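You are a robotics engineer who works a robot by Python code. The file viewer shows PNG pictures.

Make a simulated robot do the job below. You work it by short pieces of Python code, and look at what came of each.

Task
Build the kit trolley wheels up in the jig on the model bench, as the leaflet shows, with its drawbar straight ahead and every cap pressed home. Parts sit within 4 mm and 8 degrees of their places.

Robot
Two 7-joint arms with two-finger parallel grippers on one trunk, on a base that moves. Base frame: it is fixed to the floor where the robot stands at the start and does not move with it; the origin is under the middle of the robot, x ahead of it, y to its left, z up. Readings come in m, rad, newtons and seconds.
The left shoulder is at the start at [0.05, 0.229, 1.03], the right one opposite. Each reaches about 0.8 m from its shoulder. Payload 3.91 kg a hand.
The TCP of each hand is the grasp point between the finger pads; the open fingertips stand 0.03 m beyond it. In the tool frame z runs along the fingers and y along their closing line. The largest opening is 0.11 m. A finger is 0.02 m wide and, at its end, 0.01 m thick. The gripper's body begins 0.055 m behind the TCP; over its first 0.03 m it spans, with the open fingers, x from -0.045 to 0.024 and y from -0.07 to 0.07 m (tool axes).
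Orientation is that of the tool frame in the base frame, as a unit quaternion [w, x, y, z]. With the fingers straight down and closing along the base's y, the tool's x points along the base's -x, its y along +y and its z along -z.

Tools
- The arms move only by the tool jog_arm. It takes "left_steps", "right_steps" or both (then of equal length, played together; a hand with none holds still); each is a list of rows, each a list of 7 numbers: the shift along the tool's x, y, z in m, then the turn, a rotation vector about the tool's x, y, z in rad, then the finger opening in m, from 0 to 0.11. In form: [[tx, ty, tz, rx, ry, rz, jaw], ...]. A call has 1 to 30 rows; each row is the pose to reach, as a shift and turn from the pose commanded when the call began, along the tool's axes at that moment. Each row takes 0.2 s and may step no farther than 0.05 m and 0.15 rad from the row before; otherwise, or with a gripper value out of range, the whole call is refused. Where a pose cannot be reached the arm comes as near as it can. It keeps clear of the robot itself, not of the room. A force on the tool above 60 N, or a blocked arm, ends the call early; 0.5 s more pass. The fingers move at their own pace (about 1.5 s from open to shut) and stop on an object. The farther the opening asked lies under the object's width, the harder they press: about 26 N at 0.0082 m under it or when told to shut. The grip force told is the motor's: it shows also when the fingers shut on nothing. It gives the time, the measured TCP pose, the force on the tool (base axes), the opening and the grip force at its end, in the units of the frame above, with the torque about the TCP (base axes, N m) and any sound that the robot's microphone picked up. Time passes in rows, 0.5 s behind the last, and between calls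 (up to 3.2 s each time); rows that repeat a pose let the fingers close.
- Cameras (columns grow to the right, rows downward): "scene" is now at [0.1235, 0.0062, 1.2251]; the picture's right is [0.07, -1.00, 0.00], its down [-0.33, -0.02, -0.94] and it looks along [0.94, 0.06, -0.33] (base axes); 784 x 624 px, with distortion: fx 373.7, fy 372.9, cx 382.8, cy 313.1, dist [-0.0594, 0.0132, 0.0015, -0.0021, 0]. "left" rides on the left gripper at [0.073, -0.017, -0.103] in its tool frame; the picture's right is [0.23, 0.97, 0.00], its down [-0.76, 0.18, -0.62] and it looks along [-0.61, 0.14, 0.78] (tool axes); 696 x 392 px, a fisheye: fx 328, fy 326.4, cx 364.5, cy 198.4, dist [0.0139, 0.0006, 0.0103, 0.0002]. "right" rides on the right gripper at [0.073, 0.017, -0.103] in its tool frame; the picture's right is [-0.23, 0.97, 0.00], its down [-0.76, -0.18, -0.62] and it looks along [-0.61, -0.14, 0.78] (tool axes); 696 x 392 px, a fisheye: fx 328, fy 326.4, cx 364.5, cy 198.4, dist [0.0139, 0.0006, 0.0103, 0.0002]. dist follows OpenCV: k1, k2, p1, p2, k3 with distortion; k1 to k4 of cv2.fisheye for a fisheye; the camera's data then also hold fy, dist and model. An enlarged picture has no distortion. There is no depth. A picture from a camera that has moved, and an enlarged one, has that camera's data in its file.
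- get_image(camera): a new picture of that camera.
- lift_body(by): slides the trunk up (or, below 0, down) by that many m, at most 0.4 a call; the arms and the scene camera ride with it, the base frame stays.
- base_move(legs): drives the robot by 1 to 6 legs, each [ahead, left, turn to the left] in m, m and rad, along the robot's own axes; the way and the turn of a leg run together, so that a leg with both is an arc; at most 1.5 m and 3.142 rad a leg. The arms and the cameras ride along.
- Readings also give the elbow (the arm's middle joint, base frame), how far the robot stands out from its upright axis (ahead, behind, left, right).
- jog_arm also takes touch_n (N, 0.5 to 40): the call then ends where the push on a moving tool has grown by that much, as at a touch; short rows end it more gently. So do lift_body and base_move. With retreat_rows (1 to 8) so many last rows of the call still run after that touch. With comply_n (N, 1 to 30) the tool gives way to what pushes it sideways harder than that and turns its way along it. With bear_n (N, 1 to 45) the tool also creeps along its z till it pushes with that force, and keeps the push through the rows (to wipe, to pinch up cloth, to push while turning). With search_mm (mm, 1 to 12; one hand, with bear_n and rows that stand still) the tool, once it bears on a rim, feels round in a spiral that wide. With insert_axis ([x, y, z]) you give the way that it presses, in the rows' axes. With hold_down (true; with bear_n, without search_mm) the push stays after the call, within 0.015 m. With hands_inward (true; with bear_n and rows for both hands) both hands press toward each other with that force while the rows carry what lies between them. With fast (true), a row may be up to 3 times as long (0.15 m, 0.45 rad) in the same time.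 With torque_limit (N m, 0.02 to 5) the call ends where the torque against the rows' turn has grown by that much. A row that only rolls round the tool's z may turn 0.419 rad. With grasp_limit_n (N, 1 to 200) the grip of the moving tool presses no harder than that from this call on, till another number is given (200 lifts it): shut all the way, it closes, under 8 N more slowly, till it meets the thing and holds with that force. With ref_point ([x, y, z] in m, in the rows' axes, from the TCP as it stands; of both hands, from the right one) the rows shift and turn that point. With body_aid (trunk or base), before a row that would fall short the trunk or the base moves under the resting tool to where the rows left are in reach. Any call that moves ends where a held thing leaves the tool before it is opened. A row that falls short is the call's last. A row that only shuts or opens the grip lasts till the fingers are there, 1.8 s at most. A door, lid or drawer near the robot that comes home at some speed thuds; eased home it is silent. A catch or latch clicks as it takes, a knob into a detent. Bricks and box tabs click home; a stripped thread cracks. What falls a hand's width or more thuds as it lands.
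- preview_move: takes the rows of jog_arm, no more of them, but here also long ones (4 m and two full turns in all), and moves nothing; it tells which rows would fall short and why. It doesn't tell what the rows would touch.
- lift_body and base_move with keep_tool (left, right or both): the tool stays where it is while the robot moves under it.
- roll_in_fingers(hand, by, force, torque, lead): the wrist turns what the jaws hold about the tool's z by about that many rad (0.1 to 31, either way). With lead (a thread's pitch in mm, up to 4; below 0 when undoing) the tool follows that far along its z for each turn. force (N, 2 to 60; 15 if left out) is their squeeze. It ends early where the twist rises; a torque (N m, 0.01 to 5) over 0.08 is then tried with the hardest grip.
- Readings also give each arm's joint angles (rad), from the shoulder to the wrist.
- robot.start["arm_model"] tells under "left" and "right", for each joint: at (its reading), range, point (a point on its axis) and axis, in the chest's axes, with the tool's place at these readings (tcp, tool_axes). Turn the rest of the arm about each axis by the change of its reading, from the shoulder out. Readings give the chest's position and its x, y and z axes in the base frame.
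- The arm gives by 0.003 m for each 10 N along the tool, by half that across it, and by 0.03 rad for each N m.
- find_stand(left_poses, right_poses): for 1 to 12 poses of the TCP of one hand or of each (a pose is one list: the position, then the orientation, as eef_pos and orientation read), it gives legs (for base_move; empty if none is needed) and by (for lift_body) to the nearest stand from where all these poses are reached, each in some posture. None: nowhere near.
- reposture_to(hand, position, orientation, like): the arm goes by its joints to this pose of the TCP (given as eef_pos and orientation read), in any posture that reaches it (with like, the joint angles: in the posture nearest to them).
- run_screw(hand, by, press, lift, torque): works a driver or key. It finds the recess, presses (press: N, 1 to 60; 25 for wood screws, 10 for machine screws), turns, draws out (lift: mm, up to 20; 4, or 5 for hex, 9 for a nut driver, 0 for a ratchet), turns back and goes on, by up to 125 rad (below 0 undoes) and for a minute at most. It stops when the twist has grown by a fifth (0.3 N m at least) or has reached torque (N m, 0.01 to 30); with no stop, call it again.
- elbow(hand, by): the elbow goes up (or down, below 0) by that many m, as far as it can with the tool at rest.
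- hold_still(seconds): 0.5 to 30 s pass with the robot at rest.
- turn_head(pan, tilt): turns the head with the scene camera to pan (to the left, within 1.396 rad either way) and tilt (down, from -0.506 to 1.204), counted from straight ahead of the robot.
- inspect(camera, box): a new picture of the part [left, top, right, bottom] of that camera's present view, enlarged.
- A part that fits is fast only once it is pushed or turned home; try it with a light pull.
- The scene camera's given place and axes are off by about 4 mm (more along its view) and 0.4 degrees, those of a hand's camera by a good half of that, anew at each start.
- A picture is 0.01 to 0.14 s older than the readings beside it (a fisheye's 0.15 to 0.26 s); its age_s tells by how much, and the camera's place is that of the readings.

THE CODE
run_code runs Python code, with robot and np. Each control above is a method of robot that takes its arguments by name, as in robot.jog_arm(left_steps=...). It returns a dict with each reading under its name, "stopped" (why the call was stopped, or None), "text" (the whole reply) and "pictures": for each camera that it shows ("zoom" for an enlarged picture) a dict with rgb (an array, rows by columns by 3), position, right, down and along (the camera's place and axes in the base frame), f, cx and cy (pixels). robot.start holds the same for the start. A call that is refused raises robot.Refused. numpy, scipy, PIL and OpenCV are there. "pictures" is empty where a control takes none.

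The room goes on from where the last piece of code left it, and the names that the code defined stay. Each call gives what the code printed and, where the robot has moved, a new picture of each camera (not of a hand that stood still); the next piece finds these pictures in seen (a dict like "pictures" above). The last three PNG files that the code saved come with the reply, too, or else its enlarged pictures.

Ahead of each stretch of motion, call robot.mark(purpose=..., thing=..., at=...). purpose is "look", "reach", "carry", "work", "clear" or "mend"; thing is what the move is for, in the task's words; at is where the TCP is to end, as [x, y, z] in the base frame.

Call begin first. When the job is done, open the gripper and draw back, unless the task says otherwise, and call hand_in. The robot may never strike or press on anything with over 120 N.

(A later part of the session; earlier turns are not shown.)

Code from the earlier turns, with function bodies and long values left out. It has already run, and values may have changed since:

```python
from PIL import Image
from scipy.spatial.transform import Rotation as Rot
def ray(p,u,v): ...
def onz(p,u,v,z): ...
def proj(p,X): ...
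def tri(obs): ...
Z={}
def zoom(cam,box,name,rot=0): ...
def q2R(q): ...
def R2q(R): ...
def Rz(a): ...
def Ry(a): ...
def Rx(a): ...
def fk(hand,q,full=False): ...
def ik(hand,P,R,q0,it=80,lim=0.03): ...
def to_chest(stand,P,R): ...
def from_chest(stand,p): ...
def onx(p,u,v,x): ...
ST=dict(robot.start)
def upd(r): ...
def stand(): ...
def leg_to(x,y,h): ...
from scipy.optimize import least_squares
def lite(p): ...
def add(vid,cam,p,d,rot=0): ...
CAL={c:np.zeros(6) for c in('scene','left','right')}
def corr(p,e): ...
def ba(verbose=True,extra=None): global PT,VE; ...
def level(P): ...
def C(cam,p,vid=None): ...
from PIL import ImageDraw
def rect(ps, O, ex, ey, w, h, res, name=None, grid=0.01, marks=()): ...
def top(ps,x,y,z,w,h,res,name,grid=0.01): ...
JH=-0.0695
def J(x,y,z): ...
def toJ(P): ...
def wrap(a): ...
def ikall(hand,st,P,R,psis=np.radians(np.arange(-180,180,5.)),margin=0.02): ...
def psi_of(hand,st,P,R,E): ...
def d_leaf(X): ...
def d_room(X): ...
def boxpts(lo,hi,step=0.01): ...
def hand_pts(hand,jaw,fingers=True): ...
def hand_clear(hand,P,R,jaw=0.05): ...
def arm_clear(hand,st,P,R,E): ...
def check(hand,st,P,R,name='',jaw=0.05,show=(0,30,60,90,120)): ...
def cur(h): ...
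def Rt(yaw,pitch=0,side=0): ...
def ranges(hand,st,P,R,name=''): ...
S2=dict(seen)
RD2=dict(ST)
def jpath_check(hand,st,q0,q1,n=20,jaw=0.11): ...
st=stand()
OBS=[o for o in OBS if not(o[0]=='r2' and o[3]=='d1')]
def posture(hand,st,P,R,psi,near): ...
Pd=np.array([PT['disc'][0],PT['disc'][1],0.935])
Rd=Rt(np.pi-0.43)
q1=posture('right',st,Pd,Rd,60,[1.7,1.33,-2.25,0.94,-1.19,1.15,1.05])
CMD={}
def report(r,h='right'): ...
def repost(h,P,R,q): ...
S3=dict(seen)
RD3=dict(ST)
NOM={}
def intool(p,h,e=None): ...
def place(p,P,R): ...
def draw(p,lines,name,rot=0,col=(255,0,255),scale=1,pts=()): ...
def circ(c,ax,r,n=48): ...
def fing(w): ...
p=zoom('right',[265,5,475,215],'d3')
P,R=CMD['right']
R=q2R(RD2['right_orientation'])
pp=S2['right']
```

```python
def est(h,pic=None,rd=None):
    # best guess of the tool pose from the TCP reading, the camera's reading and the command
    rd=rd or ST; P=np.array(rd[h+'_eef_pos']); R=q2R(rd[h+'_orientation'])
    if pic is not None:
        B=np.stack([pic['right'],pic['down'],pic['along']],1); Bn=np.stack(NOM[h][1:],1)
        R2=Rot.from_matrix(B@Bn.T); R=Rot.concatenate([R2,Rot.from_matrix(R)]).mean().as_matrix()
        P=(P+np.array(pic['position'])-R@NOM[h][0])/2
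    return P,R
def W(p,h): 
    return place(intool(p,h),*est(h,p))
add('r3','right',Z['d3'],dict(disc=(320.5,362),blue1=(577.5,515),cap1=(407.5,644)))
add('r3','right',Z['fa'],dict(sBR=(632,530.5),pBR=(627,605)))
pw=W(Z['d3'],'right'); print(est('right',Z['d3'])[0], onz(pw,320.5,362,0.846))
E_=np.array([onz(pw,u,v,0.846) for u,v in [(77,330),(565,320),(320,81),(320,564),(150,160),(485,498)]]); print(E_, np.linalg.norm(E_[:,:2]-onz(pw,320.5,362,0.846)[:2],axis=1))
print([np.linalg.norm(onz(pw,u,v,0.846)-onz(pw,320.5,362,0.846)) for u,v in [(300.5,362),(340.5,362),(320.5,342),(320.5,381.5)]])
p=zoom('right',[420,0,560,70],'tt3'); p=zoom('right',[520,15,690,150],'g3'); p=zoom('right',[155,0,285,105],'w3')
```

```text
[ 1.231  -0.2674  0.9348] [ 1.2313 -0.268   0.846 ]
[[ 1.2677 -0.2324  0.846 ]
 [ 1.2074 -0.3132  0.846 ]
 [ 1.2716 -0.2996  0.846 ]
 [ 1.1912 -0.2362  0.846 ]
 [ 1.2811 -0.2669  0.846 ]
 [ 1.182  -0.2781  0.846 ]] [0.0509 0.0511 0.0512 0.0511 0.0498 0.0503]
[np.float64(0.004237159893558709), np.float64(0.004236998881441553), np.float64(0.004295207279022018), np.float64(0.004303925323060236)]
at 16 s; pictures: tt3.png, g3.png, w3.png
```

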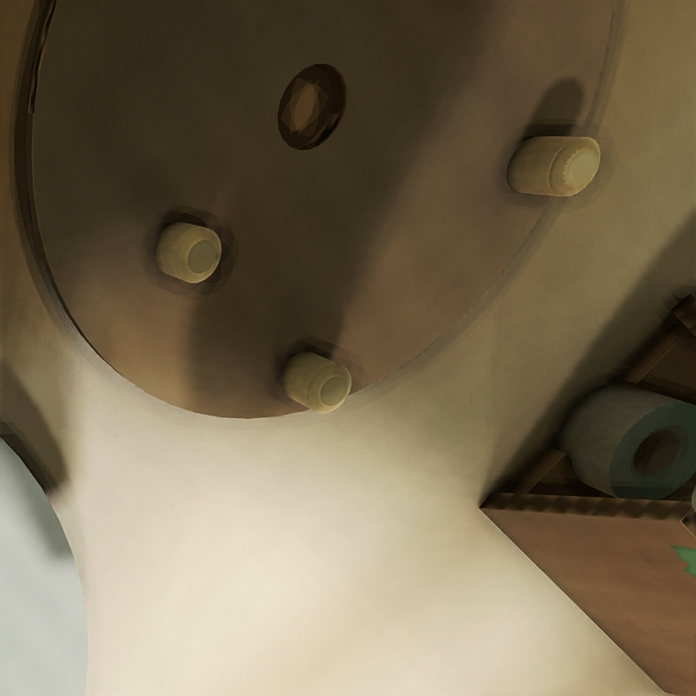

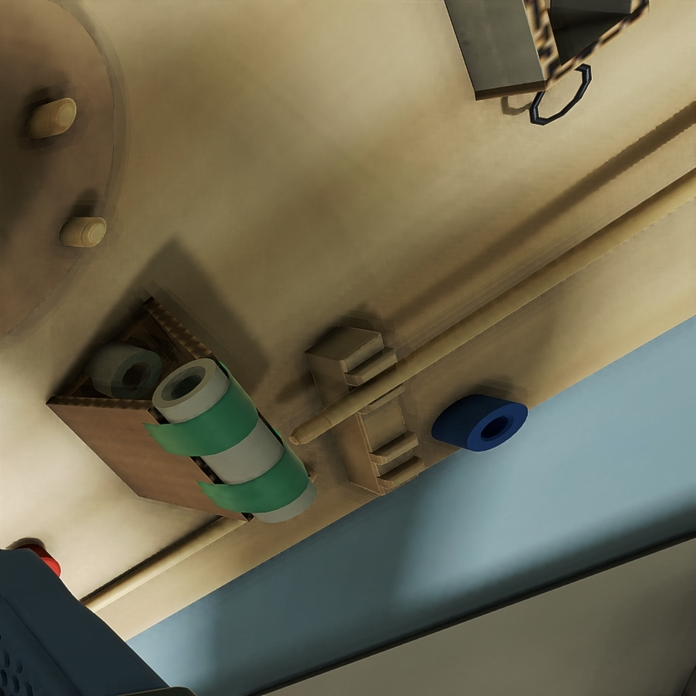

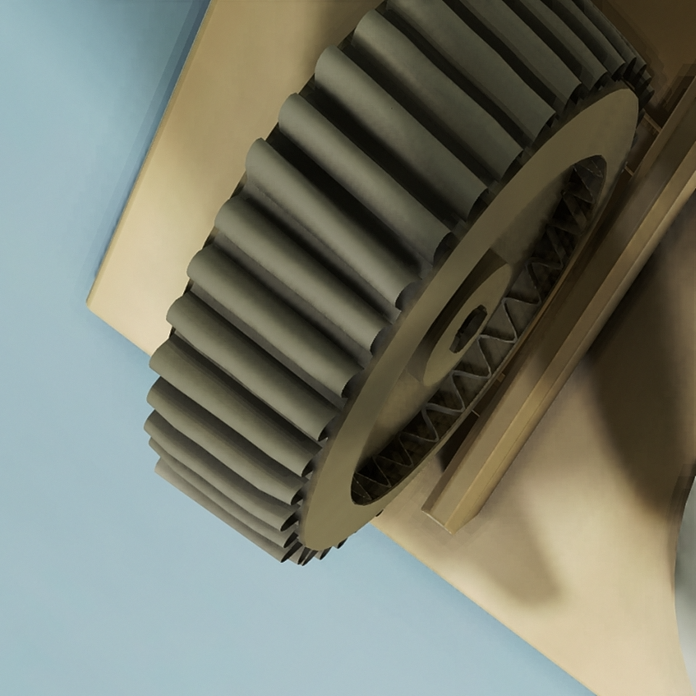

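```python
from scipy.spatial.transform import Slerp
JAW={'left':0.11,'right':0.11}
def path(h,wps,v=0.04,w=0.12,n=None,ease=True,start=None):
    # wps: list of (P,R,jaw); a smooth polyline, eased at both ends -> list of (P,R,jaw)
    P0,R0=start or CMD[h]; Ps=[P0];Rs=[R0];Js=[JAW[h]]
    for wp in wps:
        Ps.append(np.array(wp[0],float) if wp[0] is not None else Ps[-1]); Rs.append(wp[1] if len(wp)>1 and wp[1] is not None else Rs[-1]); Js.append(wp[2] if len(wp)>2 and wp[2] is not None else Js[-1])
    L=[max(np.linalg.norm(Ps[i+1]-Ps[i])/v,Rot.from_matrix(Rs[i+1]@Rs[i].T).magnitude()/w,1e-3) for i in range(len(wps))]
    s=np.r_[0,np.cumsum(L)]; N=n or int(np.ceil(s[-1]+(2 if ease and s[-1]>0.5 else 0)))
    wt=np.ones(N)
    if ease and N>=3: wt[0]=0.5; wt[-1]=0.35; wt[-2]=min(wt[-2],0.75)
    t=np.clip(np.cumsum(wt)/wt.sum()*s[-1],0,s[-1]); sl=Slerp(s,Rot.from_matrix(Rs)); Ps=np.array(Ps)
    return [(np.array([np.interp(x,s,Ps[:,k]) for k in range(3)]),sl(x).as_matrix(),float(np.interp(x,s,Js))) for x in t]
def rows_of(h,poses):
    P0,R0=CMD[h]
    return [[float(x) for x in np.r_[R0.T@(P-P0),Rot.from_matrix(R0.T@R).as_rotvec(),min(0.11,max(0,j))]] for P,R,j in poses]
def play(both,quiet=False,**kw):
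    n=max(len(v) for v in both.values()); both={h:list(v)+[v[-1]]*(n-len(v)) for h,v in both.items()}
    for i in range(0,n,30):
        r=upd(robot.jog_arm(**{h+'_steps':rows_of(h,v[i:i+30]) for h,v in both.items()},**kw))
        for h,v in both.items():
            P,R,j=v[i:i+30][-1]; JAW[h]=j
            if r['stopped'] or any(k in kw for k in('bear_n','comply_n')):
                Pe,Re=est(h,r['pictures'].get(h)); CMD[h]=(Pe,R if Rot.from_matrix(R@Re.T).magnitude()<0.02 else Re)
            else: CMD[h]=(P,R)
        if r['stopped']: break
    if not quiet:
        for h in both: report(r,h)
    return r
def go(h,wps,v=0.04,w=0.12,n=None,ease=True,**kw): return play({h:path(h,wps,v,w,n,ease)},**kw)
def grip(h,j,**kw): return play({h:[(CMD[h][0],CMD[h][1],j)]},**kw)
def pv(h,poses): print(robot.preview_move(**{h+'_steps':rows_of(h,poses[:30])})['text'])
P,R=CMD['right']; Pg=P+[0.0003,-0.0006,0.8685-0.935]
r=go('right',[(Pg,R)],v=0.02)
zoom('right',[215,60,510,250],'a')
```

```text
right stop=None P=[ 1.2324 -0.2694  0.8677] w=0.1099 g=0.1 F=[-0.5, -0.1, -0.2] T=[0.05, -0.01, -0.01] q=[ 1.3   1.2  -2.08  0.72 -1.01  1.02  0.93] psi=50 armclr=0.062 dP=[ 0.6 -1.6 -0.8] dR=[ 0.005  0.005 -0.001]
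    right joints allow a turn about the tool's z of: [2.094, -3.84]
at 18 s; pictures: scene, right, a.png
```

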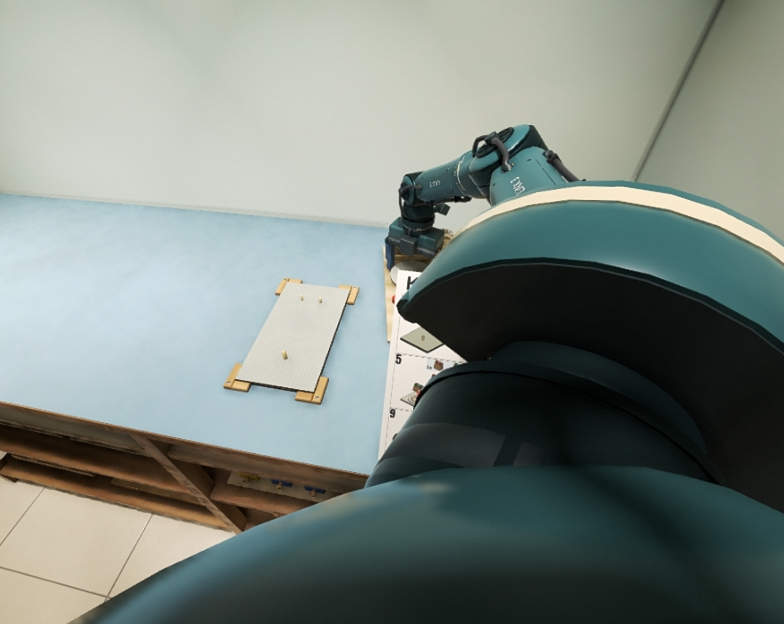

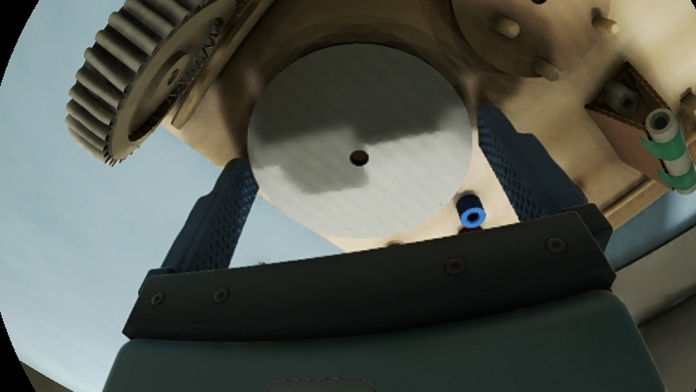

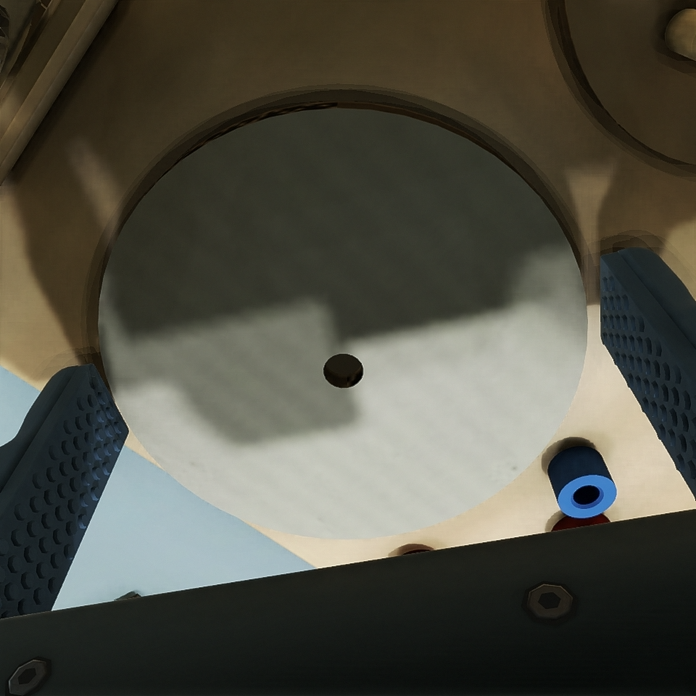

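```python
pt=intool(Z['a'],'right')
for z in (0.021,0.0225,0.024):
    c=onz(pt,343,370.5,z); E_=np.array([onz(pt,u,v,z) for u,v in [(99,310),(587,315),(340,108),(345,540)]]); print(z,c,np.linalg.norm(E_-c,axis=1))
add('r4','right',Z['a'],dict(disc=(343,370.5),blue1=(587,496)))
r=grip('right',0.096)
```

```text
0.021 [ 0.0004 -0.0001  0.021 ] [0.0504 0.0506 0.0505 0.0509]
0.0225 [-0.0005 -0.0004  0.0225] [0.051  0.0512 0.0511 0.0515]
0.024 [-0.0014 -0.0006  0.024 ] [0.0516 0.0518 0.0517 0.0522]
right stop=None P=[ 1.2325 -0.2695  0.8678] w=0.1028 g=20.6 F=[-0.6, 0.2, -0.6] T=[-0.02, 0.0, 0.02] q=[ 1.3   1.2  -2.08  0.73 -1.01  1.02  0.93] psi=49 armclr=0.064 dP=[ 0.7 -1.7 -0.7] dR=[-0.001  0.004 -0.001]
    right joints allow a turn about the tool's z of: [2.094, -3.84]
at 18 s; pictures: scene, right
```

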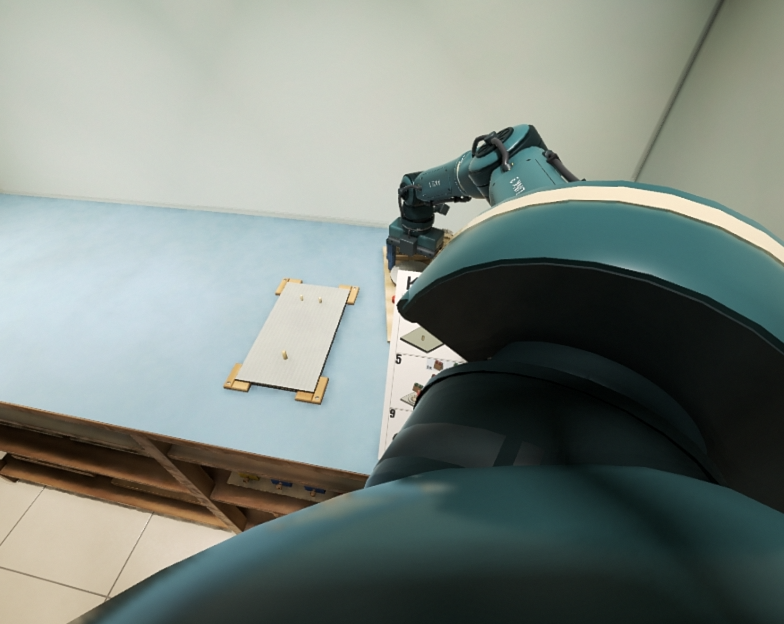

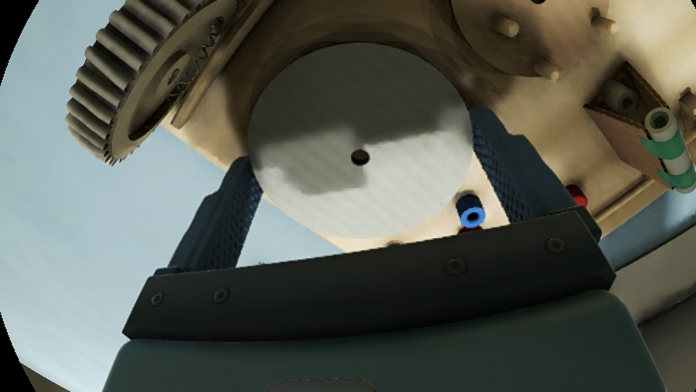

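```python
P,R=CMD['right']; pin=PT['pin']
robot.mark(purpose='carry',thing='large disc',at=[float(pin[0]),float(pin[1]),0.863])
wp=[(P+[0,0,0.03],R),(P+[-0.02,0.025,0.07],R),([1.12,-0.14,0.955],R),([1.01,-0.06,0.93],R),([pin[0],pin[1],0.895],R)]
ps=path('right',wp,v=0.04); print(len(ps),min(hand_clear('right',p_,r_,0.103) for p_,r_,_ in ps)); pv('right',ps)
r=play({'right':ps})
zoom('right',[130,0,600,290],'a')
zoom('scene',[215,270,370,405],'b')
```

```text
13 0.10491068448686627
every row is in reach
right stop=None P=[ 0.9726 -0.0398  0.8943] w=0.1028 g=20.1 F=[-0.3, 0.3, -0.2] T=[0.01, 0.0, 0.01] q=[ 1.55  0.94 -2.1   1.56 -1.58  1.02  2.15] psi=67 armclr=0.053 dP=[ 0.4 -0.1 -0.7] dR=[-0.002  0.    -0.003]
    right joints allow a turn about the tool's z of: [0.873, -5.061]
at 21 s; pictures: scene, right, a.png, b.png
```

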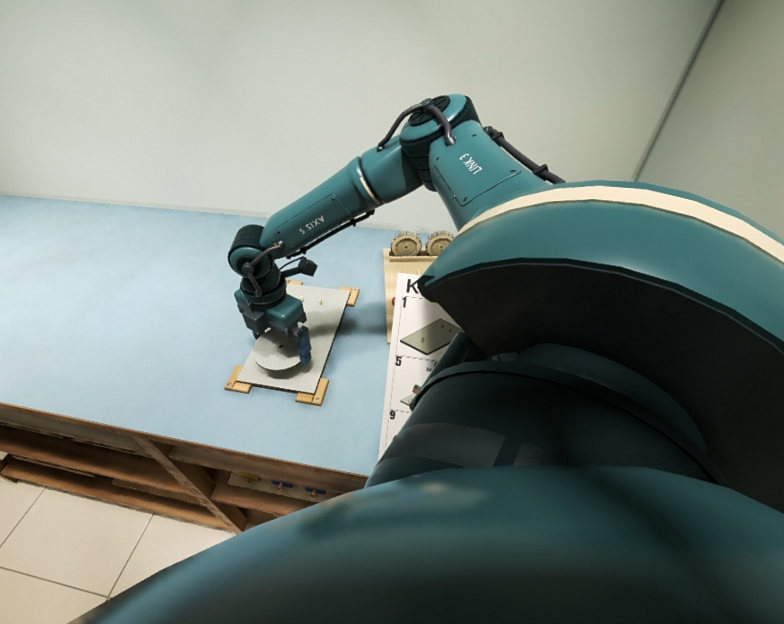

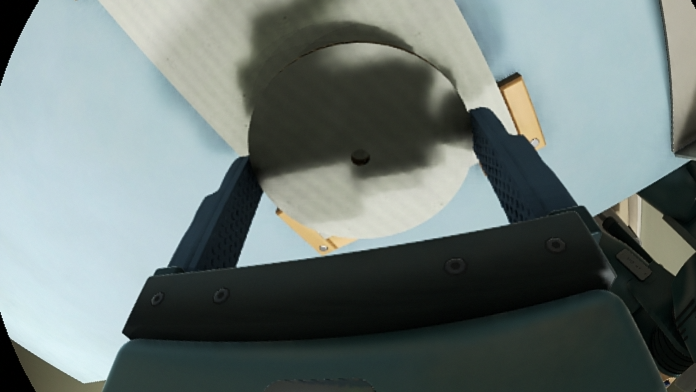

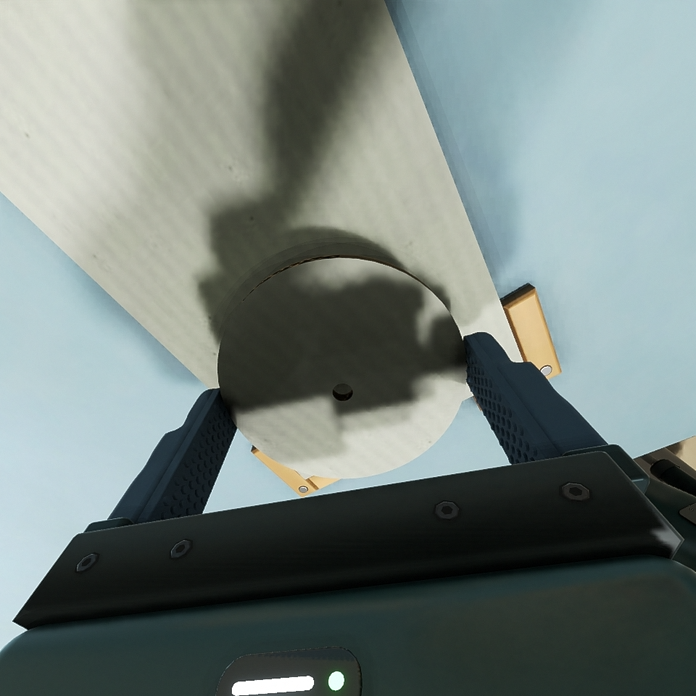

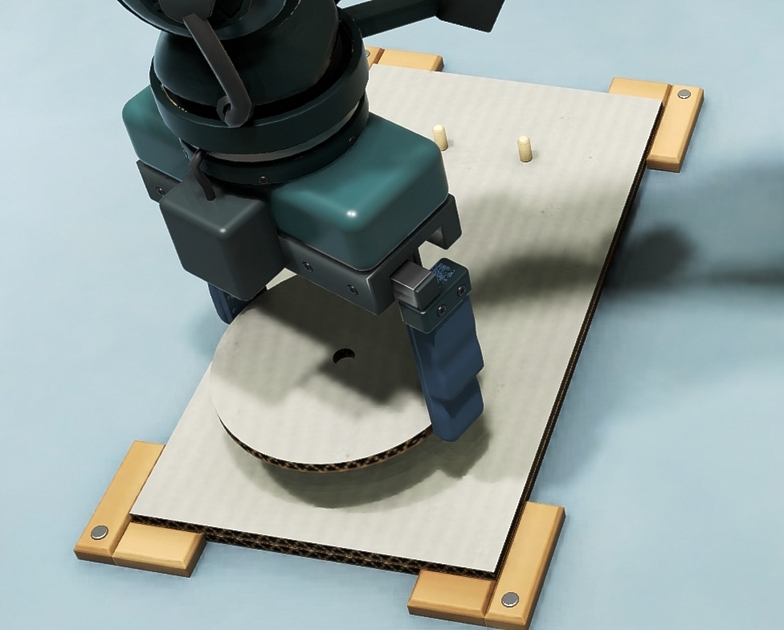

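```python
def pnp(p,obs,sp=0.0012,sr=0.003,verbose=True):
    # p: picture with a first guess of its place; obs: list of (zoom-like picture or None, X or name, u, v)
    def mk(q,e):
        t=dict(q)
        for k in('position','right','down','along'): t[k]=p[k]
        return corr(t,e)
    def res(e): return np.r_[np.ravel([proj(mk(q,e),PT[X] if isinstance(X,str) else X)[0]-[u,v] for q,X,u,v in obs]),e/np.r_[[sp]*3,[sr]*3]]
    s=least_squares(res,np.zeros(6),x_scale=1e-3)
    if verbose: print('pnp',np.round(s.x*1000,1),'res',np.round(s.fun[:-6],1))
    return lambda q: mk(q,s.x)
def ob(q,d): return [(q,n,u,v) for n,(u,v) in d.items()]
fs=pnp(C('scene',Z['b']),ob(Z['b'],dict(sFL=(99,532.5),sFR=(510.5,599.5),sBR=(683.5,93.5),pFL=(130.5,514.5),pFR=(495,573),pBR=(660.5,100),pegL=(439,127.5),pegR=(523.5,139))))
sb=fs(Z['b'])
zoom('right',[290,135,400,265],'c'); zoom('right',[480,60,570,160],'d')
```

```text
pnp [-0.6 -0.3  0.7 -0.5  0.6  0.9] res [ 0.7  0.2  0.3  0.   0.5 -0.2 -0.  -0.5 -1.3 -0.8  1.2 -0.5 -1.1  1.1 -0.3  0.7]
at 21 s; pictures: c.png, d.png
```

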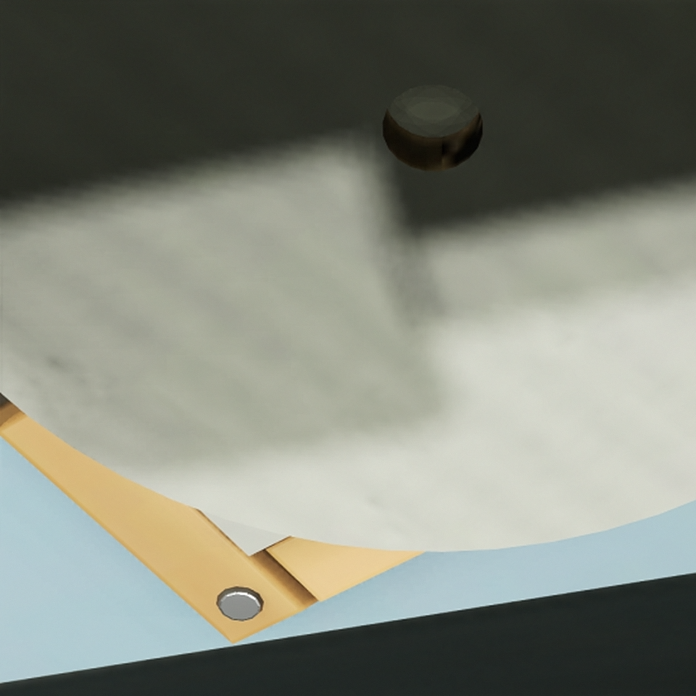

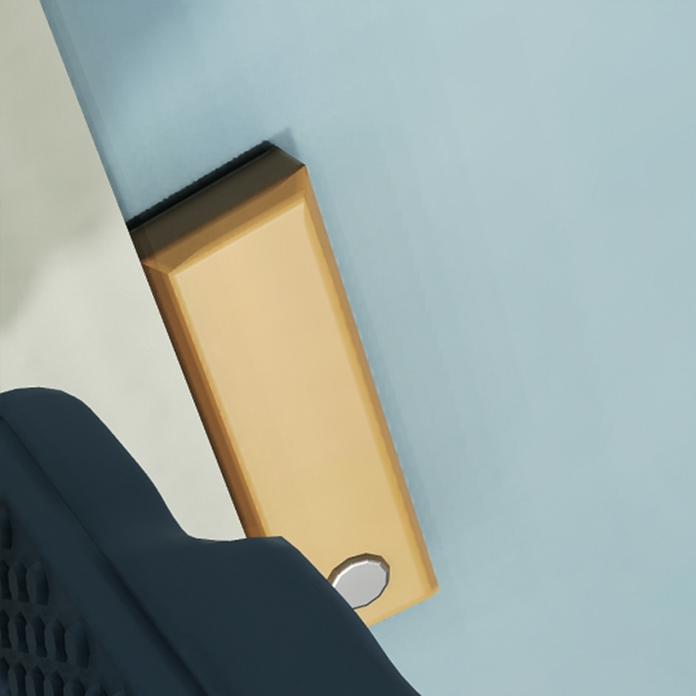

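```python
fr=pnp(W(Z['c'],'right'),ob(Z['c'],dict(sFL=(240,606),pFL=(250,555.5)))+ob(Z['d'],dict(sFR=(360,584))))
hc=fr(Z['c'])
X,e=tri([(hc,432.5,127),(sb,343.5,356)]); print(X,e,'pin',PT['pin'])
print('hole in tool',onz(intool(Z['c'],'right'),432.5,127,0.0232), 'cam',hc['position'], 'hole by camera alone',onz(hc,432.5,127,hc['position'][2]-0.1257))
# pin axis from its foot in earlier views
for q,vid,cam,uv in((Z['j1s'],'s1','scene',(368,392.5)),(Z['j2s'],'s2','scene',(360.5,403.5)),(Z['j1r'],'r1','right',(333.5,277.5)),(Z['j2r'],'r2','right',(465,377.5))): print(onz(C(cam,q,vid),*uv,0.8331))
```

```text
pnp [-0.2  0.2 -2.5  0.2 -0.7  0.9] res [-1.2 -1.   0.8  1.1  0.2 -0.1]
[ 0.9726 -0.0383  0.8719] [0.0005432928013863103, 0.0005432928013862418] pin [ 0.9722 -0.0397  0.8529]
hole in tool [-0.0007  0.      0.0232] cam [ 1.0325 -0.0874  0.9988] hole by camera alone [ 0.9733 -0.0393  0.8731]
[ 0.9723 -0.0394  0.8331]
[ 0.9719 -0.0392  0.8331]
[ 0.9725 -0.0397  0.8331]
[ 0.9739 -0.0404  0.8331]
at 21 s; pictures: none, as the robot has not moved
```

```python
P,R=CMD['right']; P1=P+[-0.0005,-0.0006,-0.008]
r=go('right',[(P1,R),(P1+[0,0,-0.027],R)],v=0.004,ease=False,touch_n=4)
print(CMD['right'][0])
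zoom('right',[290,105,430,215],'c')
zoom('scene',[215,320,345,420],'b')
```

```text
right stop=stopped in row 9 (right hand): the force on the tool changed by as much as was asked; the commanded pose now lies on the row's line, as far along as the tool got P=[ 0.9721 -0.0403  0.8623] w=0.1028 g=20.9 F=[-0.4, -0.5, 0.7] T=[0.05, -0.03, 0.0] q=[ 1.47  0.91 -2.1   1.5  -1.59  0.96  2.15] psi=65 armclr=0.037 dP=[0. 0. 0.] dR=[0.    0.002 0.001]
    right joints allow a turn about the tool's z of: [0.873, -5.061] | stopped in row 9 (right hand): the force on the tool changed by as much as was asked; the commanded pose now lies on the row's line, as far along as the tool got
[ 0.9721 -0.0403  0.8623]
at 24 s; pictures: scene, right, c.png, b.png
```

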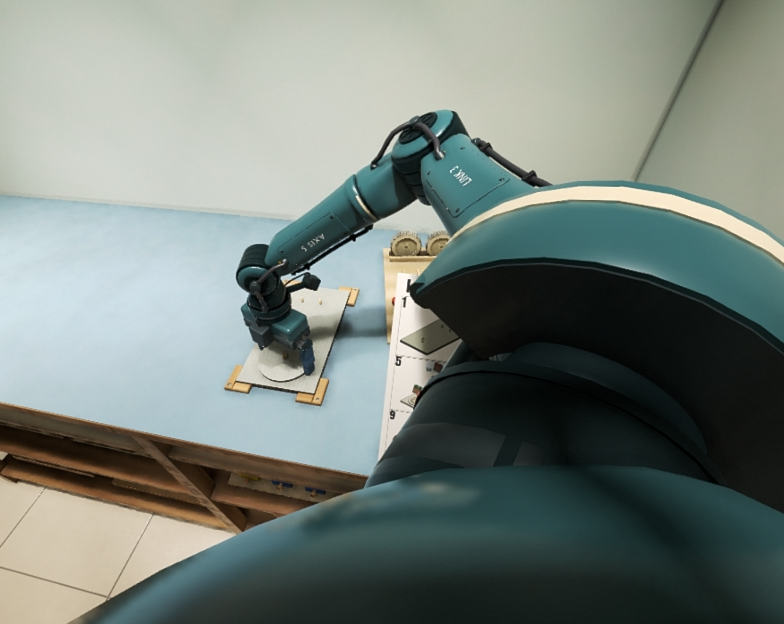

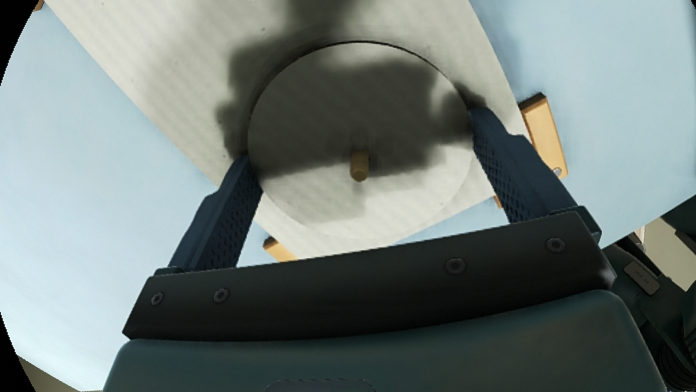

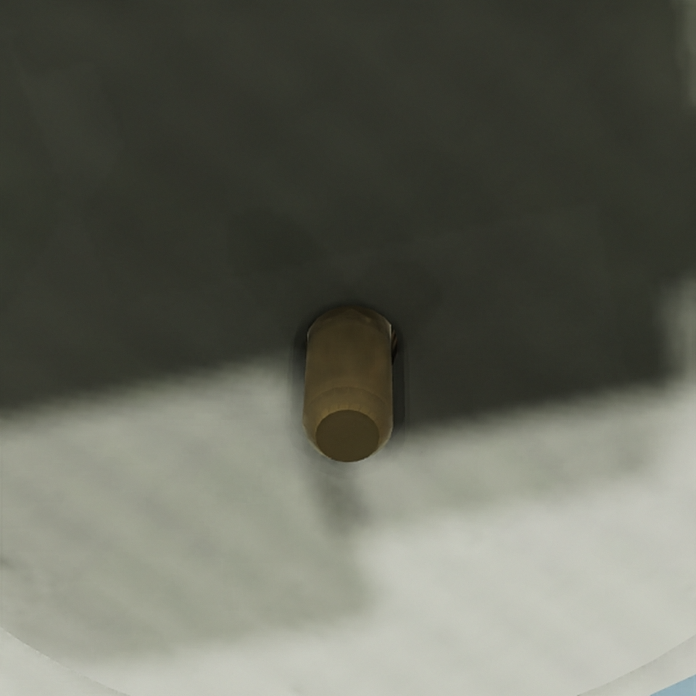

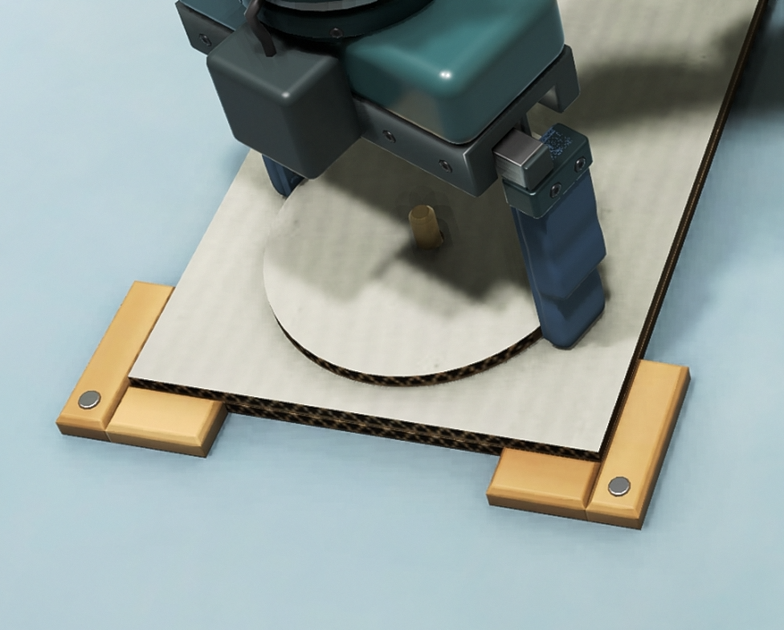

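```python
def play(both,quiet=False,**kw):
    n=max(len(v) for v in both.values()); both={h:list(v)+[v[-1]]*(n-len(v)) for h,v in both.items()}
    for i in range(0,n,30):
        r=upd(robot.jog_arm(**{h+'_steps':rows_of(h,v[i:i+30]) for h,v in both.items()},**kw))
        for h,v in both.items():
            seg=v[i:i+30]; P,R,j=seg[-1]; Pe,Re=est(h,r['pictures'].get(h))
            if any(k in kw for k in('bear_n','comply_n')) or (r['stopped'] and "row's line" not in r['stopped']):
                CMD[h]=(Pe,R if Rot.from_matrix(R@Re.T).magnitude()<0.02 else Re); JAW[h]=j
            elif r['stopped']:
                ch=[(CMD[h][0],CMD[h][1],JAW[h])]+seg; best=None
                for (A,Ra,ja),(B,Rb,jb) in zip(ch[:-1],ch[1:]):
                    t=np.clip((Pe-A)@(B-A)/max((B-A)@(B-A),1e-12),0,1); X=A+t*(B-A); dd=np.linalg.norm(X-Pe)
                    if best is None or dd<best[0]: best=(dd,X,Rot.from_rotvec(t*Rot.from_matrix(Rb@Ra.T).as_rotvec()).as_matrix()@Ra,jb)
                CMD[h]=(best[1],best[2]); JAW[h]=best[3]
            else: CMD[h]=(P,R); JAW[h]=j
        if r['stopped']: break
    if not quiet:
        for h in both: report(r,h)
    return r
def report(r,h='right'):
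    P,R=cur(h); st=stand(); E=np.array(ST[h+'_elbow'])
    s='%s P=%s w=%.4f g=%.1f F=%s T=%s q=%s psi=%.0f armclr=%.3f zc=%.3f'%(h,P,ST[h+'_width'],ST[h+'_grasp_force'],ST[h+'_force'],ST[h+'_ft_torque'],np.round(ST[h+'_joint angles'],2),psi_of(h,st,P,R,E),arm_clear(h,st,P,R,E),st[3])
    if h in CMD: s+=' cmd=%s dP=%s dR=%s'%(CMD[h][0],np.round((P-CMD[h][0])*1000,1),np.round(Rot.from_matrix(R@CMD[h][1].T).as_rotvec(),3))
    print(s)
    extra=[l_ for l_ in r['text'].split('\n') if not any(l_.startswith(k) for k in('time_s','left_','right_','trunk travel','robot x','stands out','chest','head pan','left joints allow','right joints allow'))]
    if extra: print('   ',' | '.join(extra))
CMD['right']=(np.array([P1[0],P1[1],0.8625]),CMD['right'][1]); PINCMD=P1[:2].copy()
print(ST['chest position'], P1, onz(intool(Z['c'],'right'),347,435.5,0.0095))
r3=W(Z['tt3'],'right') if False else place(intool(Z['tt3'],'right'),*est('right',Z['tt3'],RD3))
for n,uv in dict(A=(200,256),B=(335,392),Cc=(581,170)).items(): print(n,onz(r3,*uv,0.859))
print(onz(r3,311,107,0.846),[np.linalg.norm(onz(r3,u,v,0.846)-onz(r3,311,107,0.846)) for u,v in((250,418),(33,150),(530,232))])
r2=C('right',Z['t2r'],'r2')
for n,uv in dict(A=(463,338),B=(464,379),Cc=(537,425),D=(551,392)).items(): print(n,onz(r2,695-uv[0],695-uv[1],0.859))
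```

```text
[0.4616, -0.3043, 1.2565] [ 0.9717 -0.0403  0.887 ] [-0.0014 -0.0004  0.0095]
A [ 1.2477 -0.3486  0.859 ]
B [ 1.2224 -0.3563  0.859 ]
Cc [ 1.2271 -0.3892  0.859 ]
[ 1.2504 -0.3691  0.846 ] [np.float64(0.03542780335711208), np.float64(0.03523163952450078), np.float64(0.03565535904887083)]
A [ 1.2464 -0.3492  0.859 ]
B [ 1.2215 -0.3563  0.859 ]
Cc [ 1.2264 -0.3898  0.859 ]
D [ 1.2525 -0.3904  0.859 ]
at 24 s; pictures: none, as the robot has not moved
```

```python
P,R=CMD['right']
robot.mark(purpose='clear',thing='large disc',at=[float(P[0]),float(P[1]),0.91])
r=grip('right',0.11,quiet=True)
TT=np.array([1.2504,-0.3694]); Rtt=Rt(np.pi+0.143)
robot.mark(purpose='reach',thing='turntable',at=[1.2504,-0.3694,0.8685])
wp=[(P+[0,0,0.03],R,0.11),([1.01,-0.065,0.94],Rt(np.pi-0.36),0.11),([1.15,-0.19,0.965],Rt(np.pi-0.1),0.098),([1.23,-0.33,0.95],Rt(np.pi+0.1),0.09),([*TT,0.905],Rtt,0.088)]
ps=path('right',wp,v=0.04); print(len(ps),min(hand_clear('right',p_,r_,j_) for p_,r_,j_ in ps)); pv('right',ps)
r=play({'right':ps})
zoom('right',[265,35,475,225],'a')
```

```text
15 0.06540744317181582
every row is in reach
right P=[ 1.2484 -0.3679  0.9048] w=0.0888 g=0.1 F=[-0.3, -0.5, 0.3] T=[-0.01, -0.02, -0.03] q=[ 1.29  1.4  -2.03  0.75 -1.02  1.06  0.18] psi=49 armclr=0.087 zc=1.261 cmd=[ 1.2504 -0.3694  0.905 ] dP=[-2.   1.5 -0.2] dR=[ 0.004 -0.006 -0.001]
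at 28 s; pictures: scene, right, a.png
```

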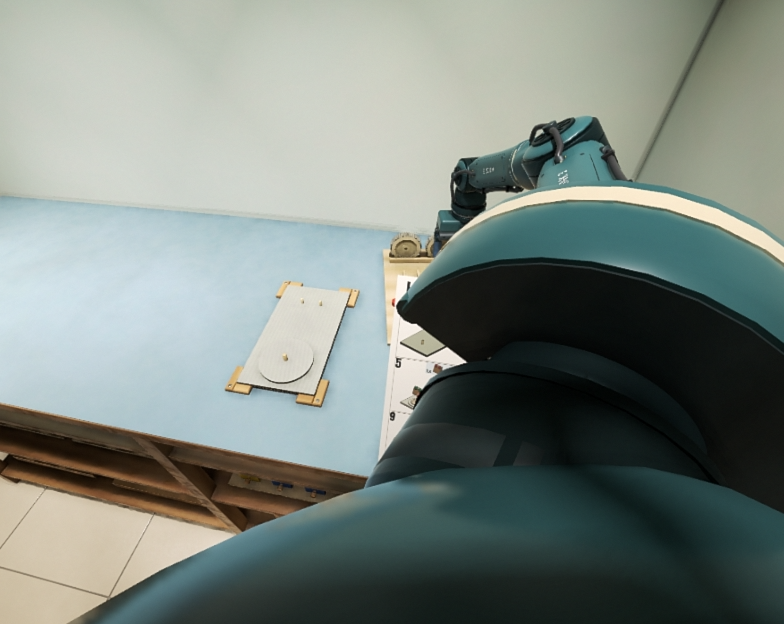

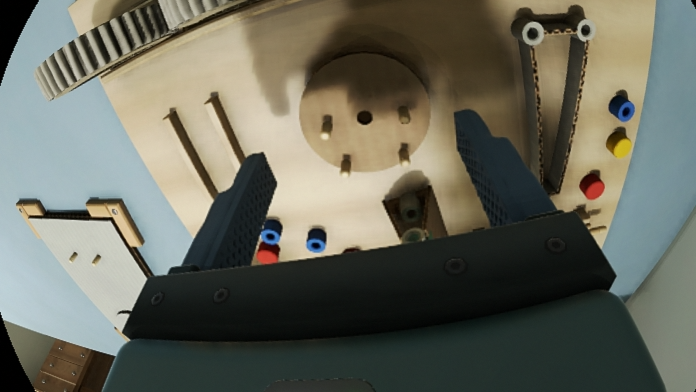

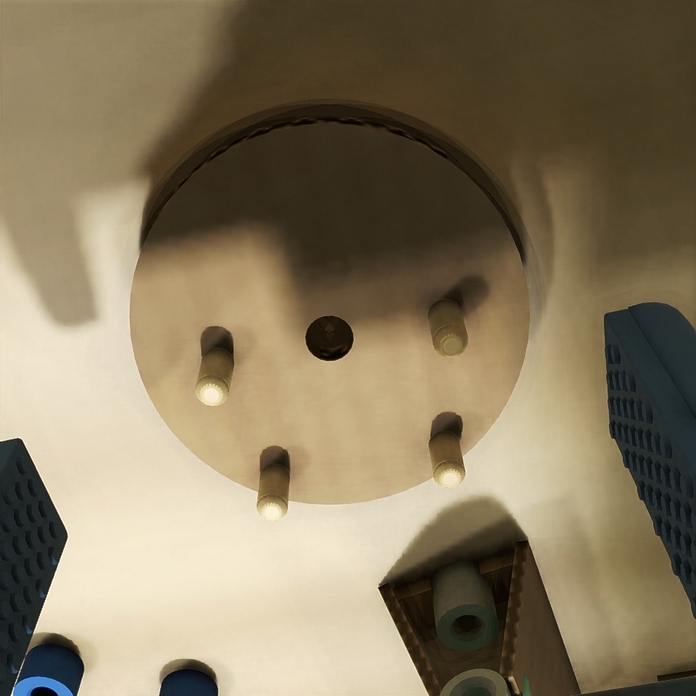

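```python
RD5=dict(ST)
pt=intool(Z['a'],'right')
for z in (0.0575,0.059,0.0605):
    c=onz(pt,329.5,338.5,z); E_=np.array([onz(pt,u,v,z) for u,v in [(130,320),(529,318),(330,124),(330,504)]]); print(z,c,np.linalg.norm(E_-c,axis=1))
for uv in ((212,394),(272,511),(449.5,478),(450,343)): print(onz(pt,*uv,0.046))
add('r5','right',Z['a'],dict(tt=(329.5,338.5)))
zoom('right',[500,0,650,215],'db5'); zoom('right',[570,85,650,215],'c5'); zoom('right',[245,190,445,275],'b5')
```

```text
0.0575 [0.0027 0.0029 0.0575] [0.035  0.035  0.0352 0.0352]
0.059 [0.0021 0.0027 0.059 ] [0.0354 0.0354 0.0356 0.0355]
0.0605 [0.0014 0.0026 0.0605] [0.0357 0.0357 0.0359 0.0358]
[ 0.0025 -0.0178  0.046 ]
[-0.0231 -0.0141  0.046 ]
[-0.0234  0.0192  0.046 ]
[0.0025 0.0232 0.046 ]
at 28 s; pictures: db5.png, c5.png, b5.png
```

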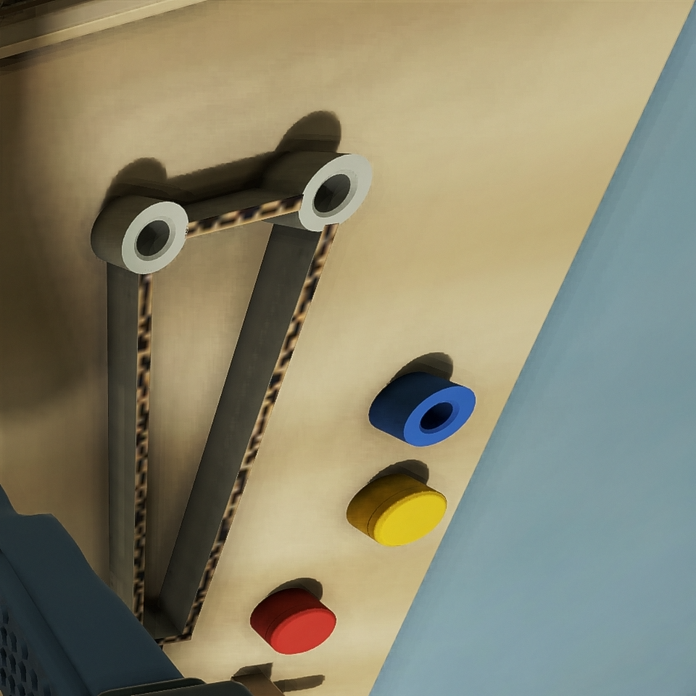

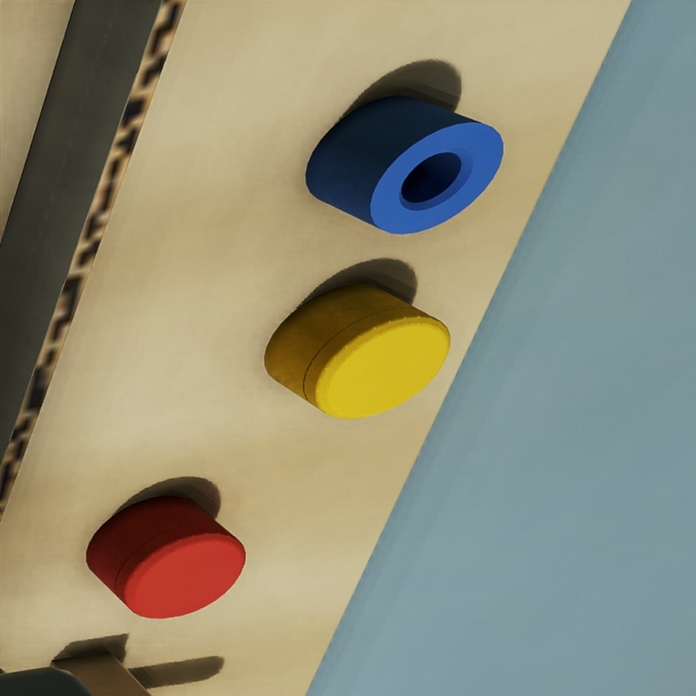

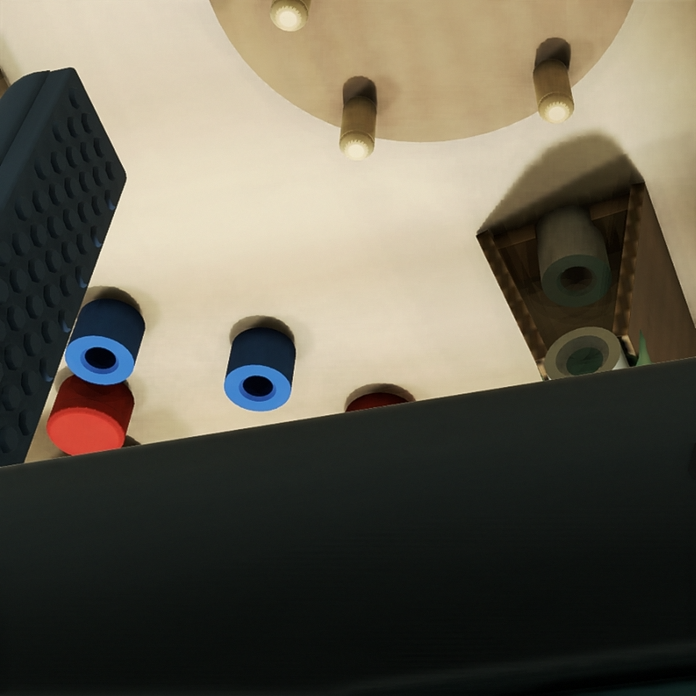

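```python
add('r5','right',Z['c5'],dict(blue4=(436.5,177),yel=(383,370),cap4=(185,578)))
add('r5','right',Z['b5'],dict(blue1=(100,360),blue2=(257.5,387.5),grnF=(585,352)))
P,R=CMD['right']
r=go('right',[(P+R@[0.002,0.0025,0.0358],R,0.082)],v=0.015)
zoom('right',[255,50,475,240],'a')
```

```text
right P=[ 1.2525 -0.3712  0.8682] w=0.0821 g=0.2 F=[0.1, -1.1, 0.2] T=[0.03, -0.02, 0.0] q=[ 1.08  1.27 -2.    0.54 -0.8   1.02  0.05] psi=43 armclr=0.059 zc=1.261 cmd=[ 1.2527 -0.3716  0.8692] dP=[-0.2  0.4 -1. ] dR=[ 0.004 -0.004 -0.003]
at 30 s; pictures: scene, right, a.png
```

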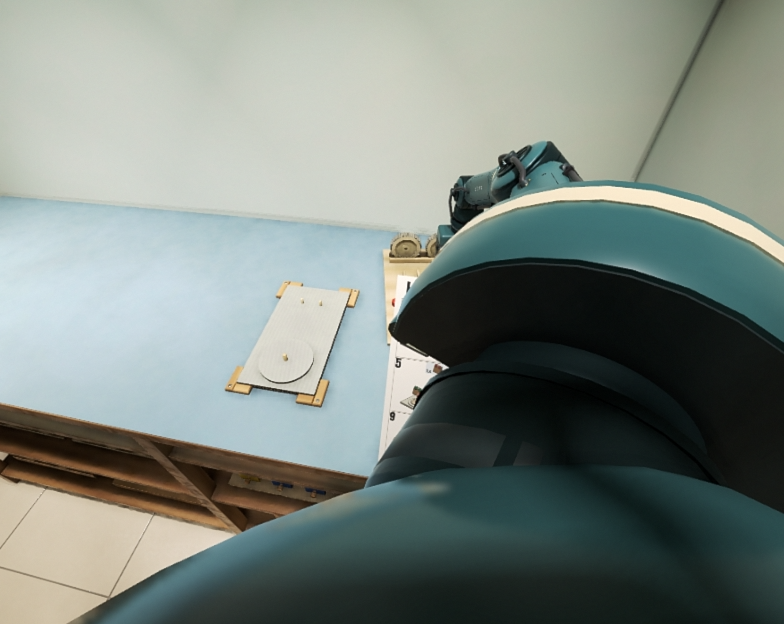

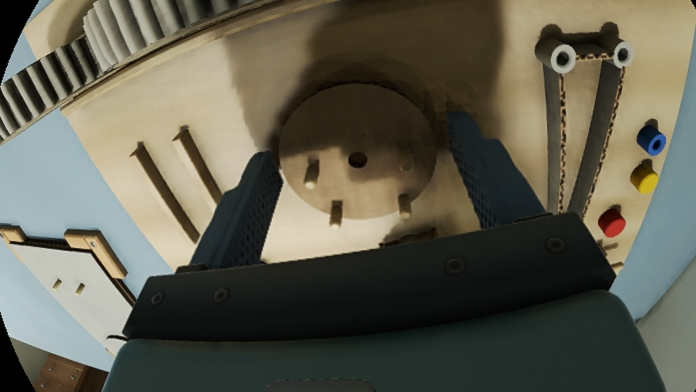

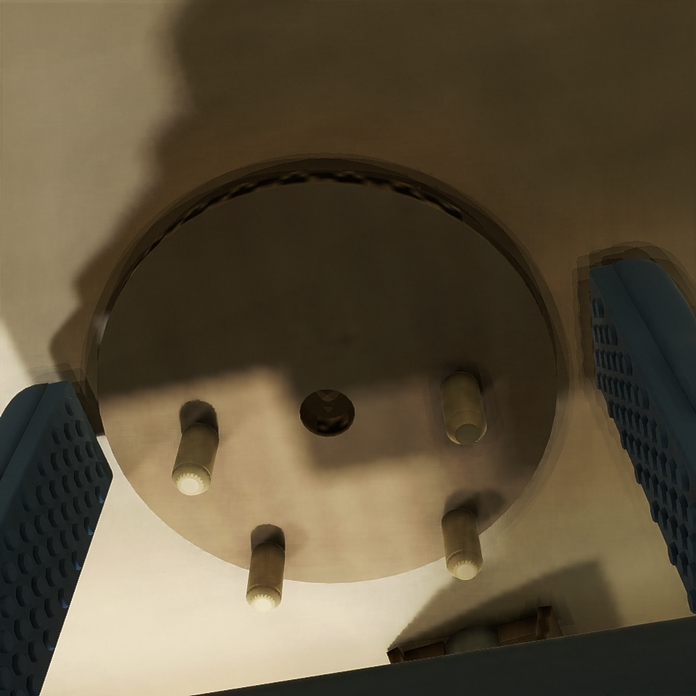

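```python
pt=intool(Z['a'],'right')
for z in (0.0215,0.023):
    c=onz(pt,327.5,412.5,z); E_=np.array([onz(pt,u,v,z) for u,v in [(98,390),(557,390),(328,182),(330,582)]]); print(z,c,np.linalg.norm(E_-c,axis=1))
r=grip('right',0.064)
P,R=CMD['right']; Rj=Rt(np.pi+JH)
robot.mark(purpose='carry',thing='turntable',at=[0.972,-0.04,0.869])
wp=[(P+[0,0,0.03],R),(P+[-0.015,0.03,0.075],R),([1.15,-0.19,0.96],Rt(np.pi+0.05)),([1.01,-0.06,0.93],Rj),([0.9725,-0.040,0.889],Rj)]
ps=path('right',wp,v=0.04); print(len(ps),min(hand_clear('right',p_,r_,j_) for p_,r_,j_ in ps))
r=play({'right':ps})
zoom('right',[270,70,450,240],'a'); zoom('scene',[215,320,345,420],'b')
```

```text
0.0215 [-0.0007 -0.0011  0.0215] [0.0353 0.0354 0.0355 0.0355]
0.023 [-0.0016 -0.0014  0.023 ] [0.0357 0.0358 0.0359 0.0359]
right P=[ 1.2525 -0.3713  0.8682] w=0.0709 g=20.9 F=[0.0, 0.9, -0.6] T=[0.01, 0.0, 0.0] q=[ 1.08  1.27 -2.    0.54 -0.8   1.02  0.05] psi=43 armclr=0.059 zc=1.261 cmd=[ 1.2527 -0.3716  0.8692] dP=[-0.2  0.3 -1. ] dR=[ 0.004 -0.004 -0.003]
15 0.06292516894559821
right P=[ 0.9714 -0.0384  0.8872] w=0.0709 g=20.4 F=[-0.2, -0.5, -0.7] T=[-0.03, 0.01, 0.0] q=[ 1.47  0.95 -2.02  1.54 -1.62  1.04  1.8 ] psi=69 armclr=0.047 zc=1.259 cmd=[ 0.9725 -0.04    0.889 ] dP=[-1.1  1.6 -1.8] dR=[-0.    -0.002 -0.001]
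at 34 s; pictures: scene, right, a.png, b.png
```

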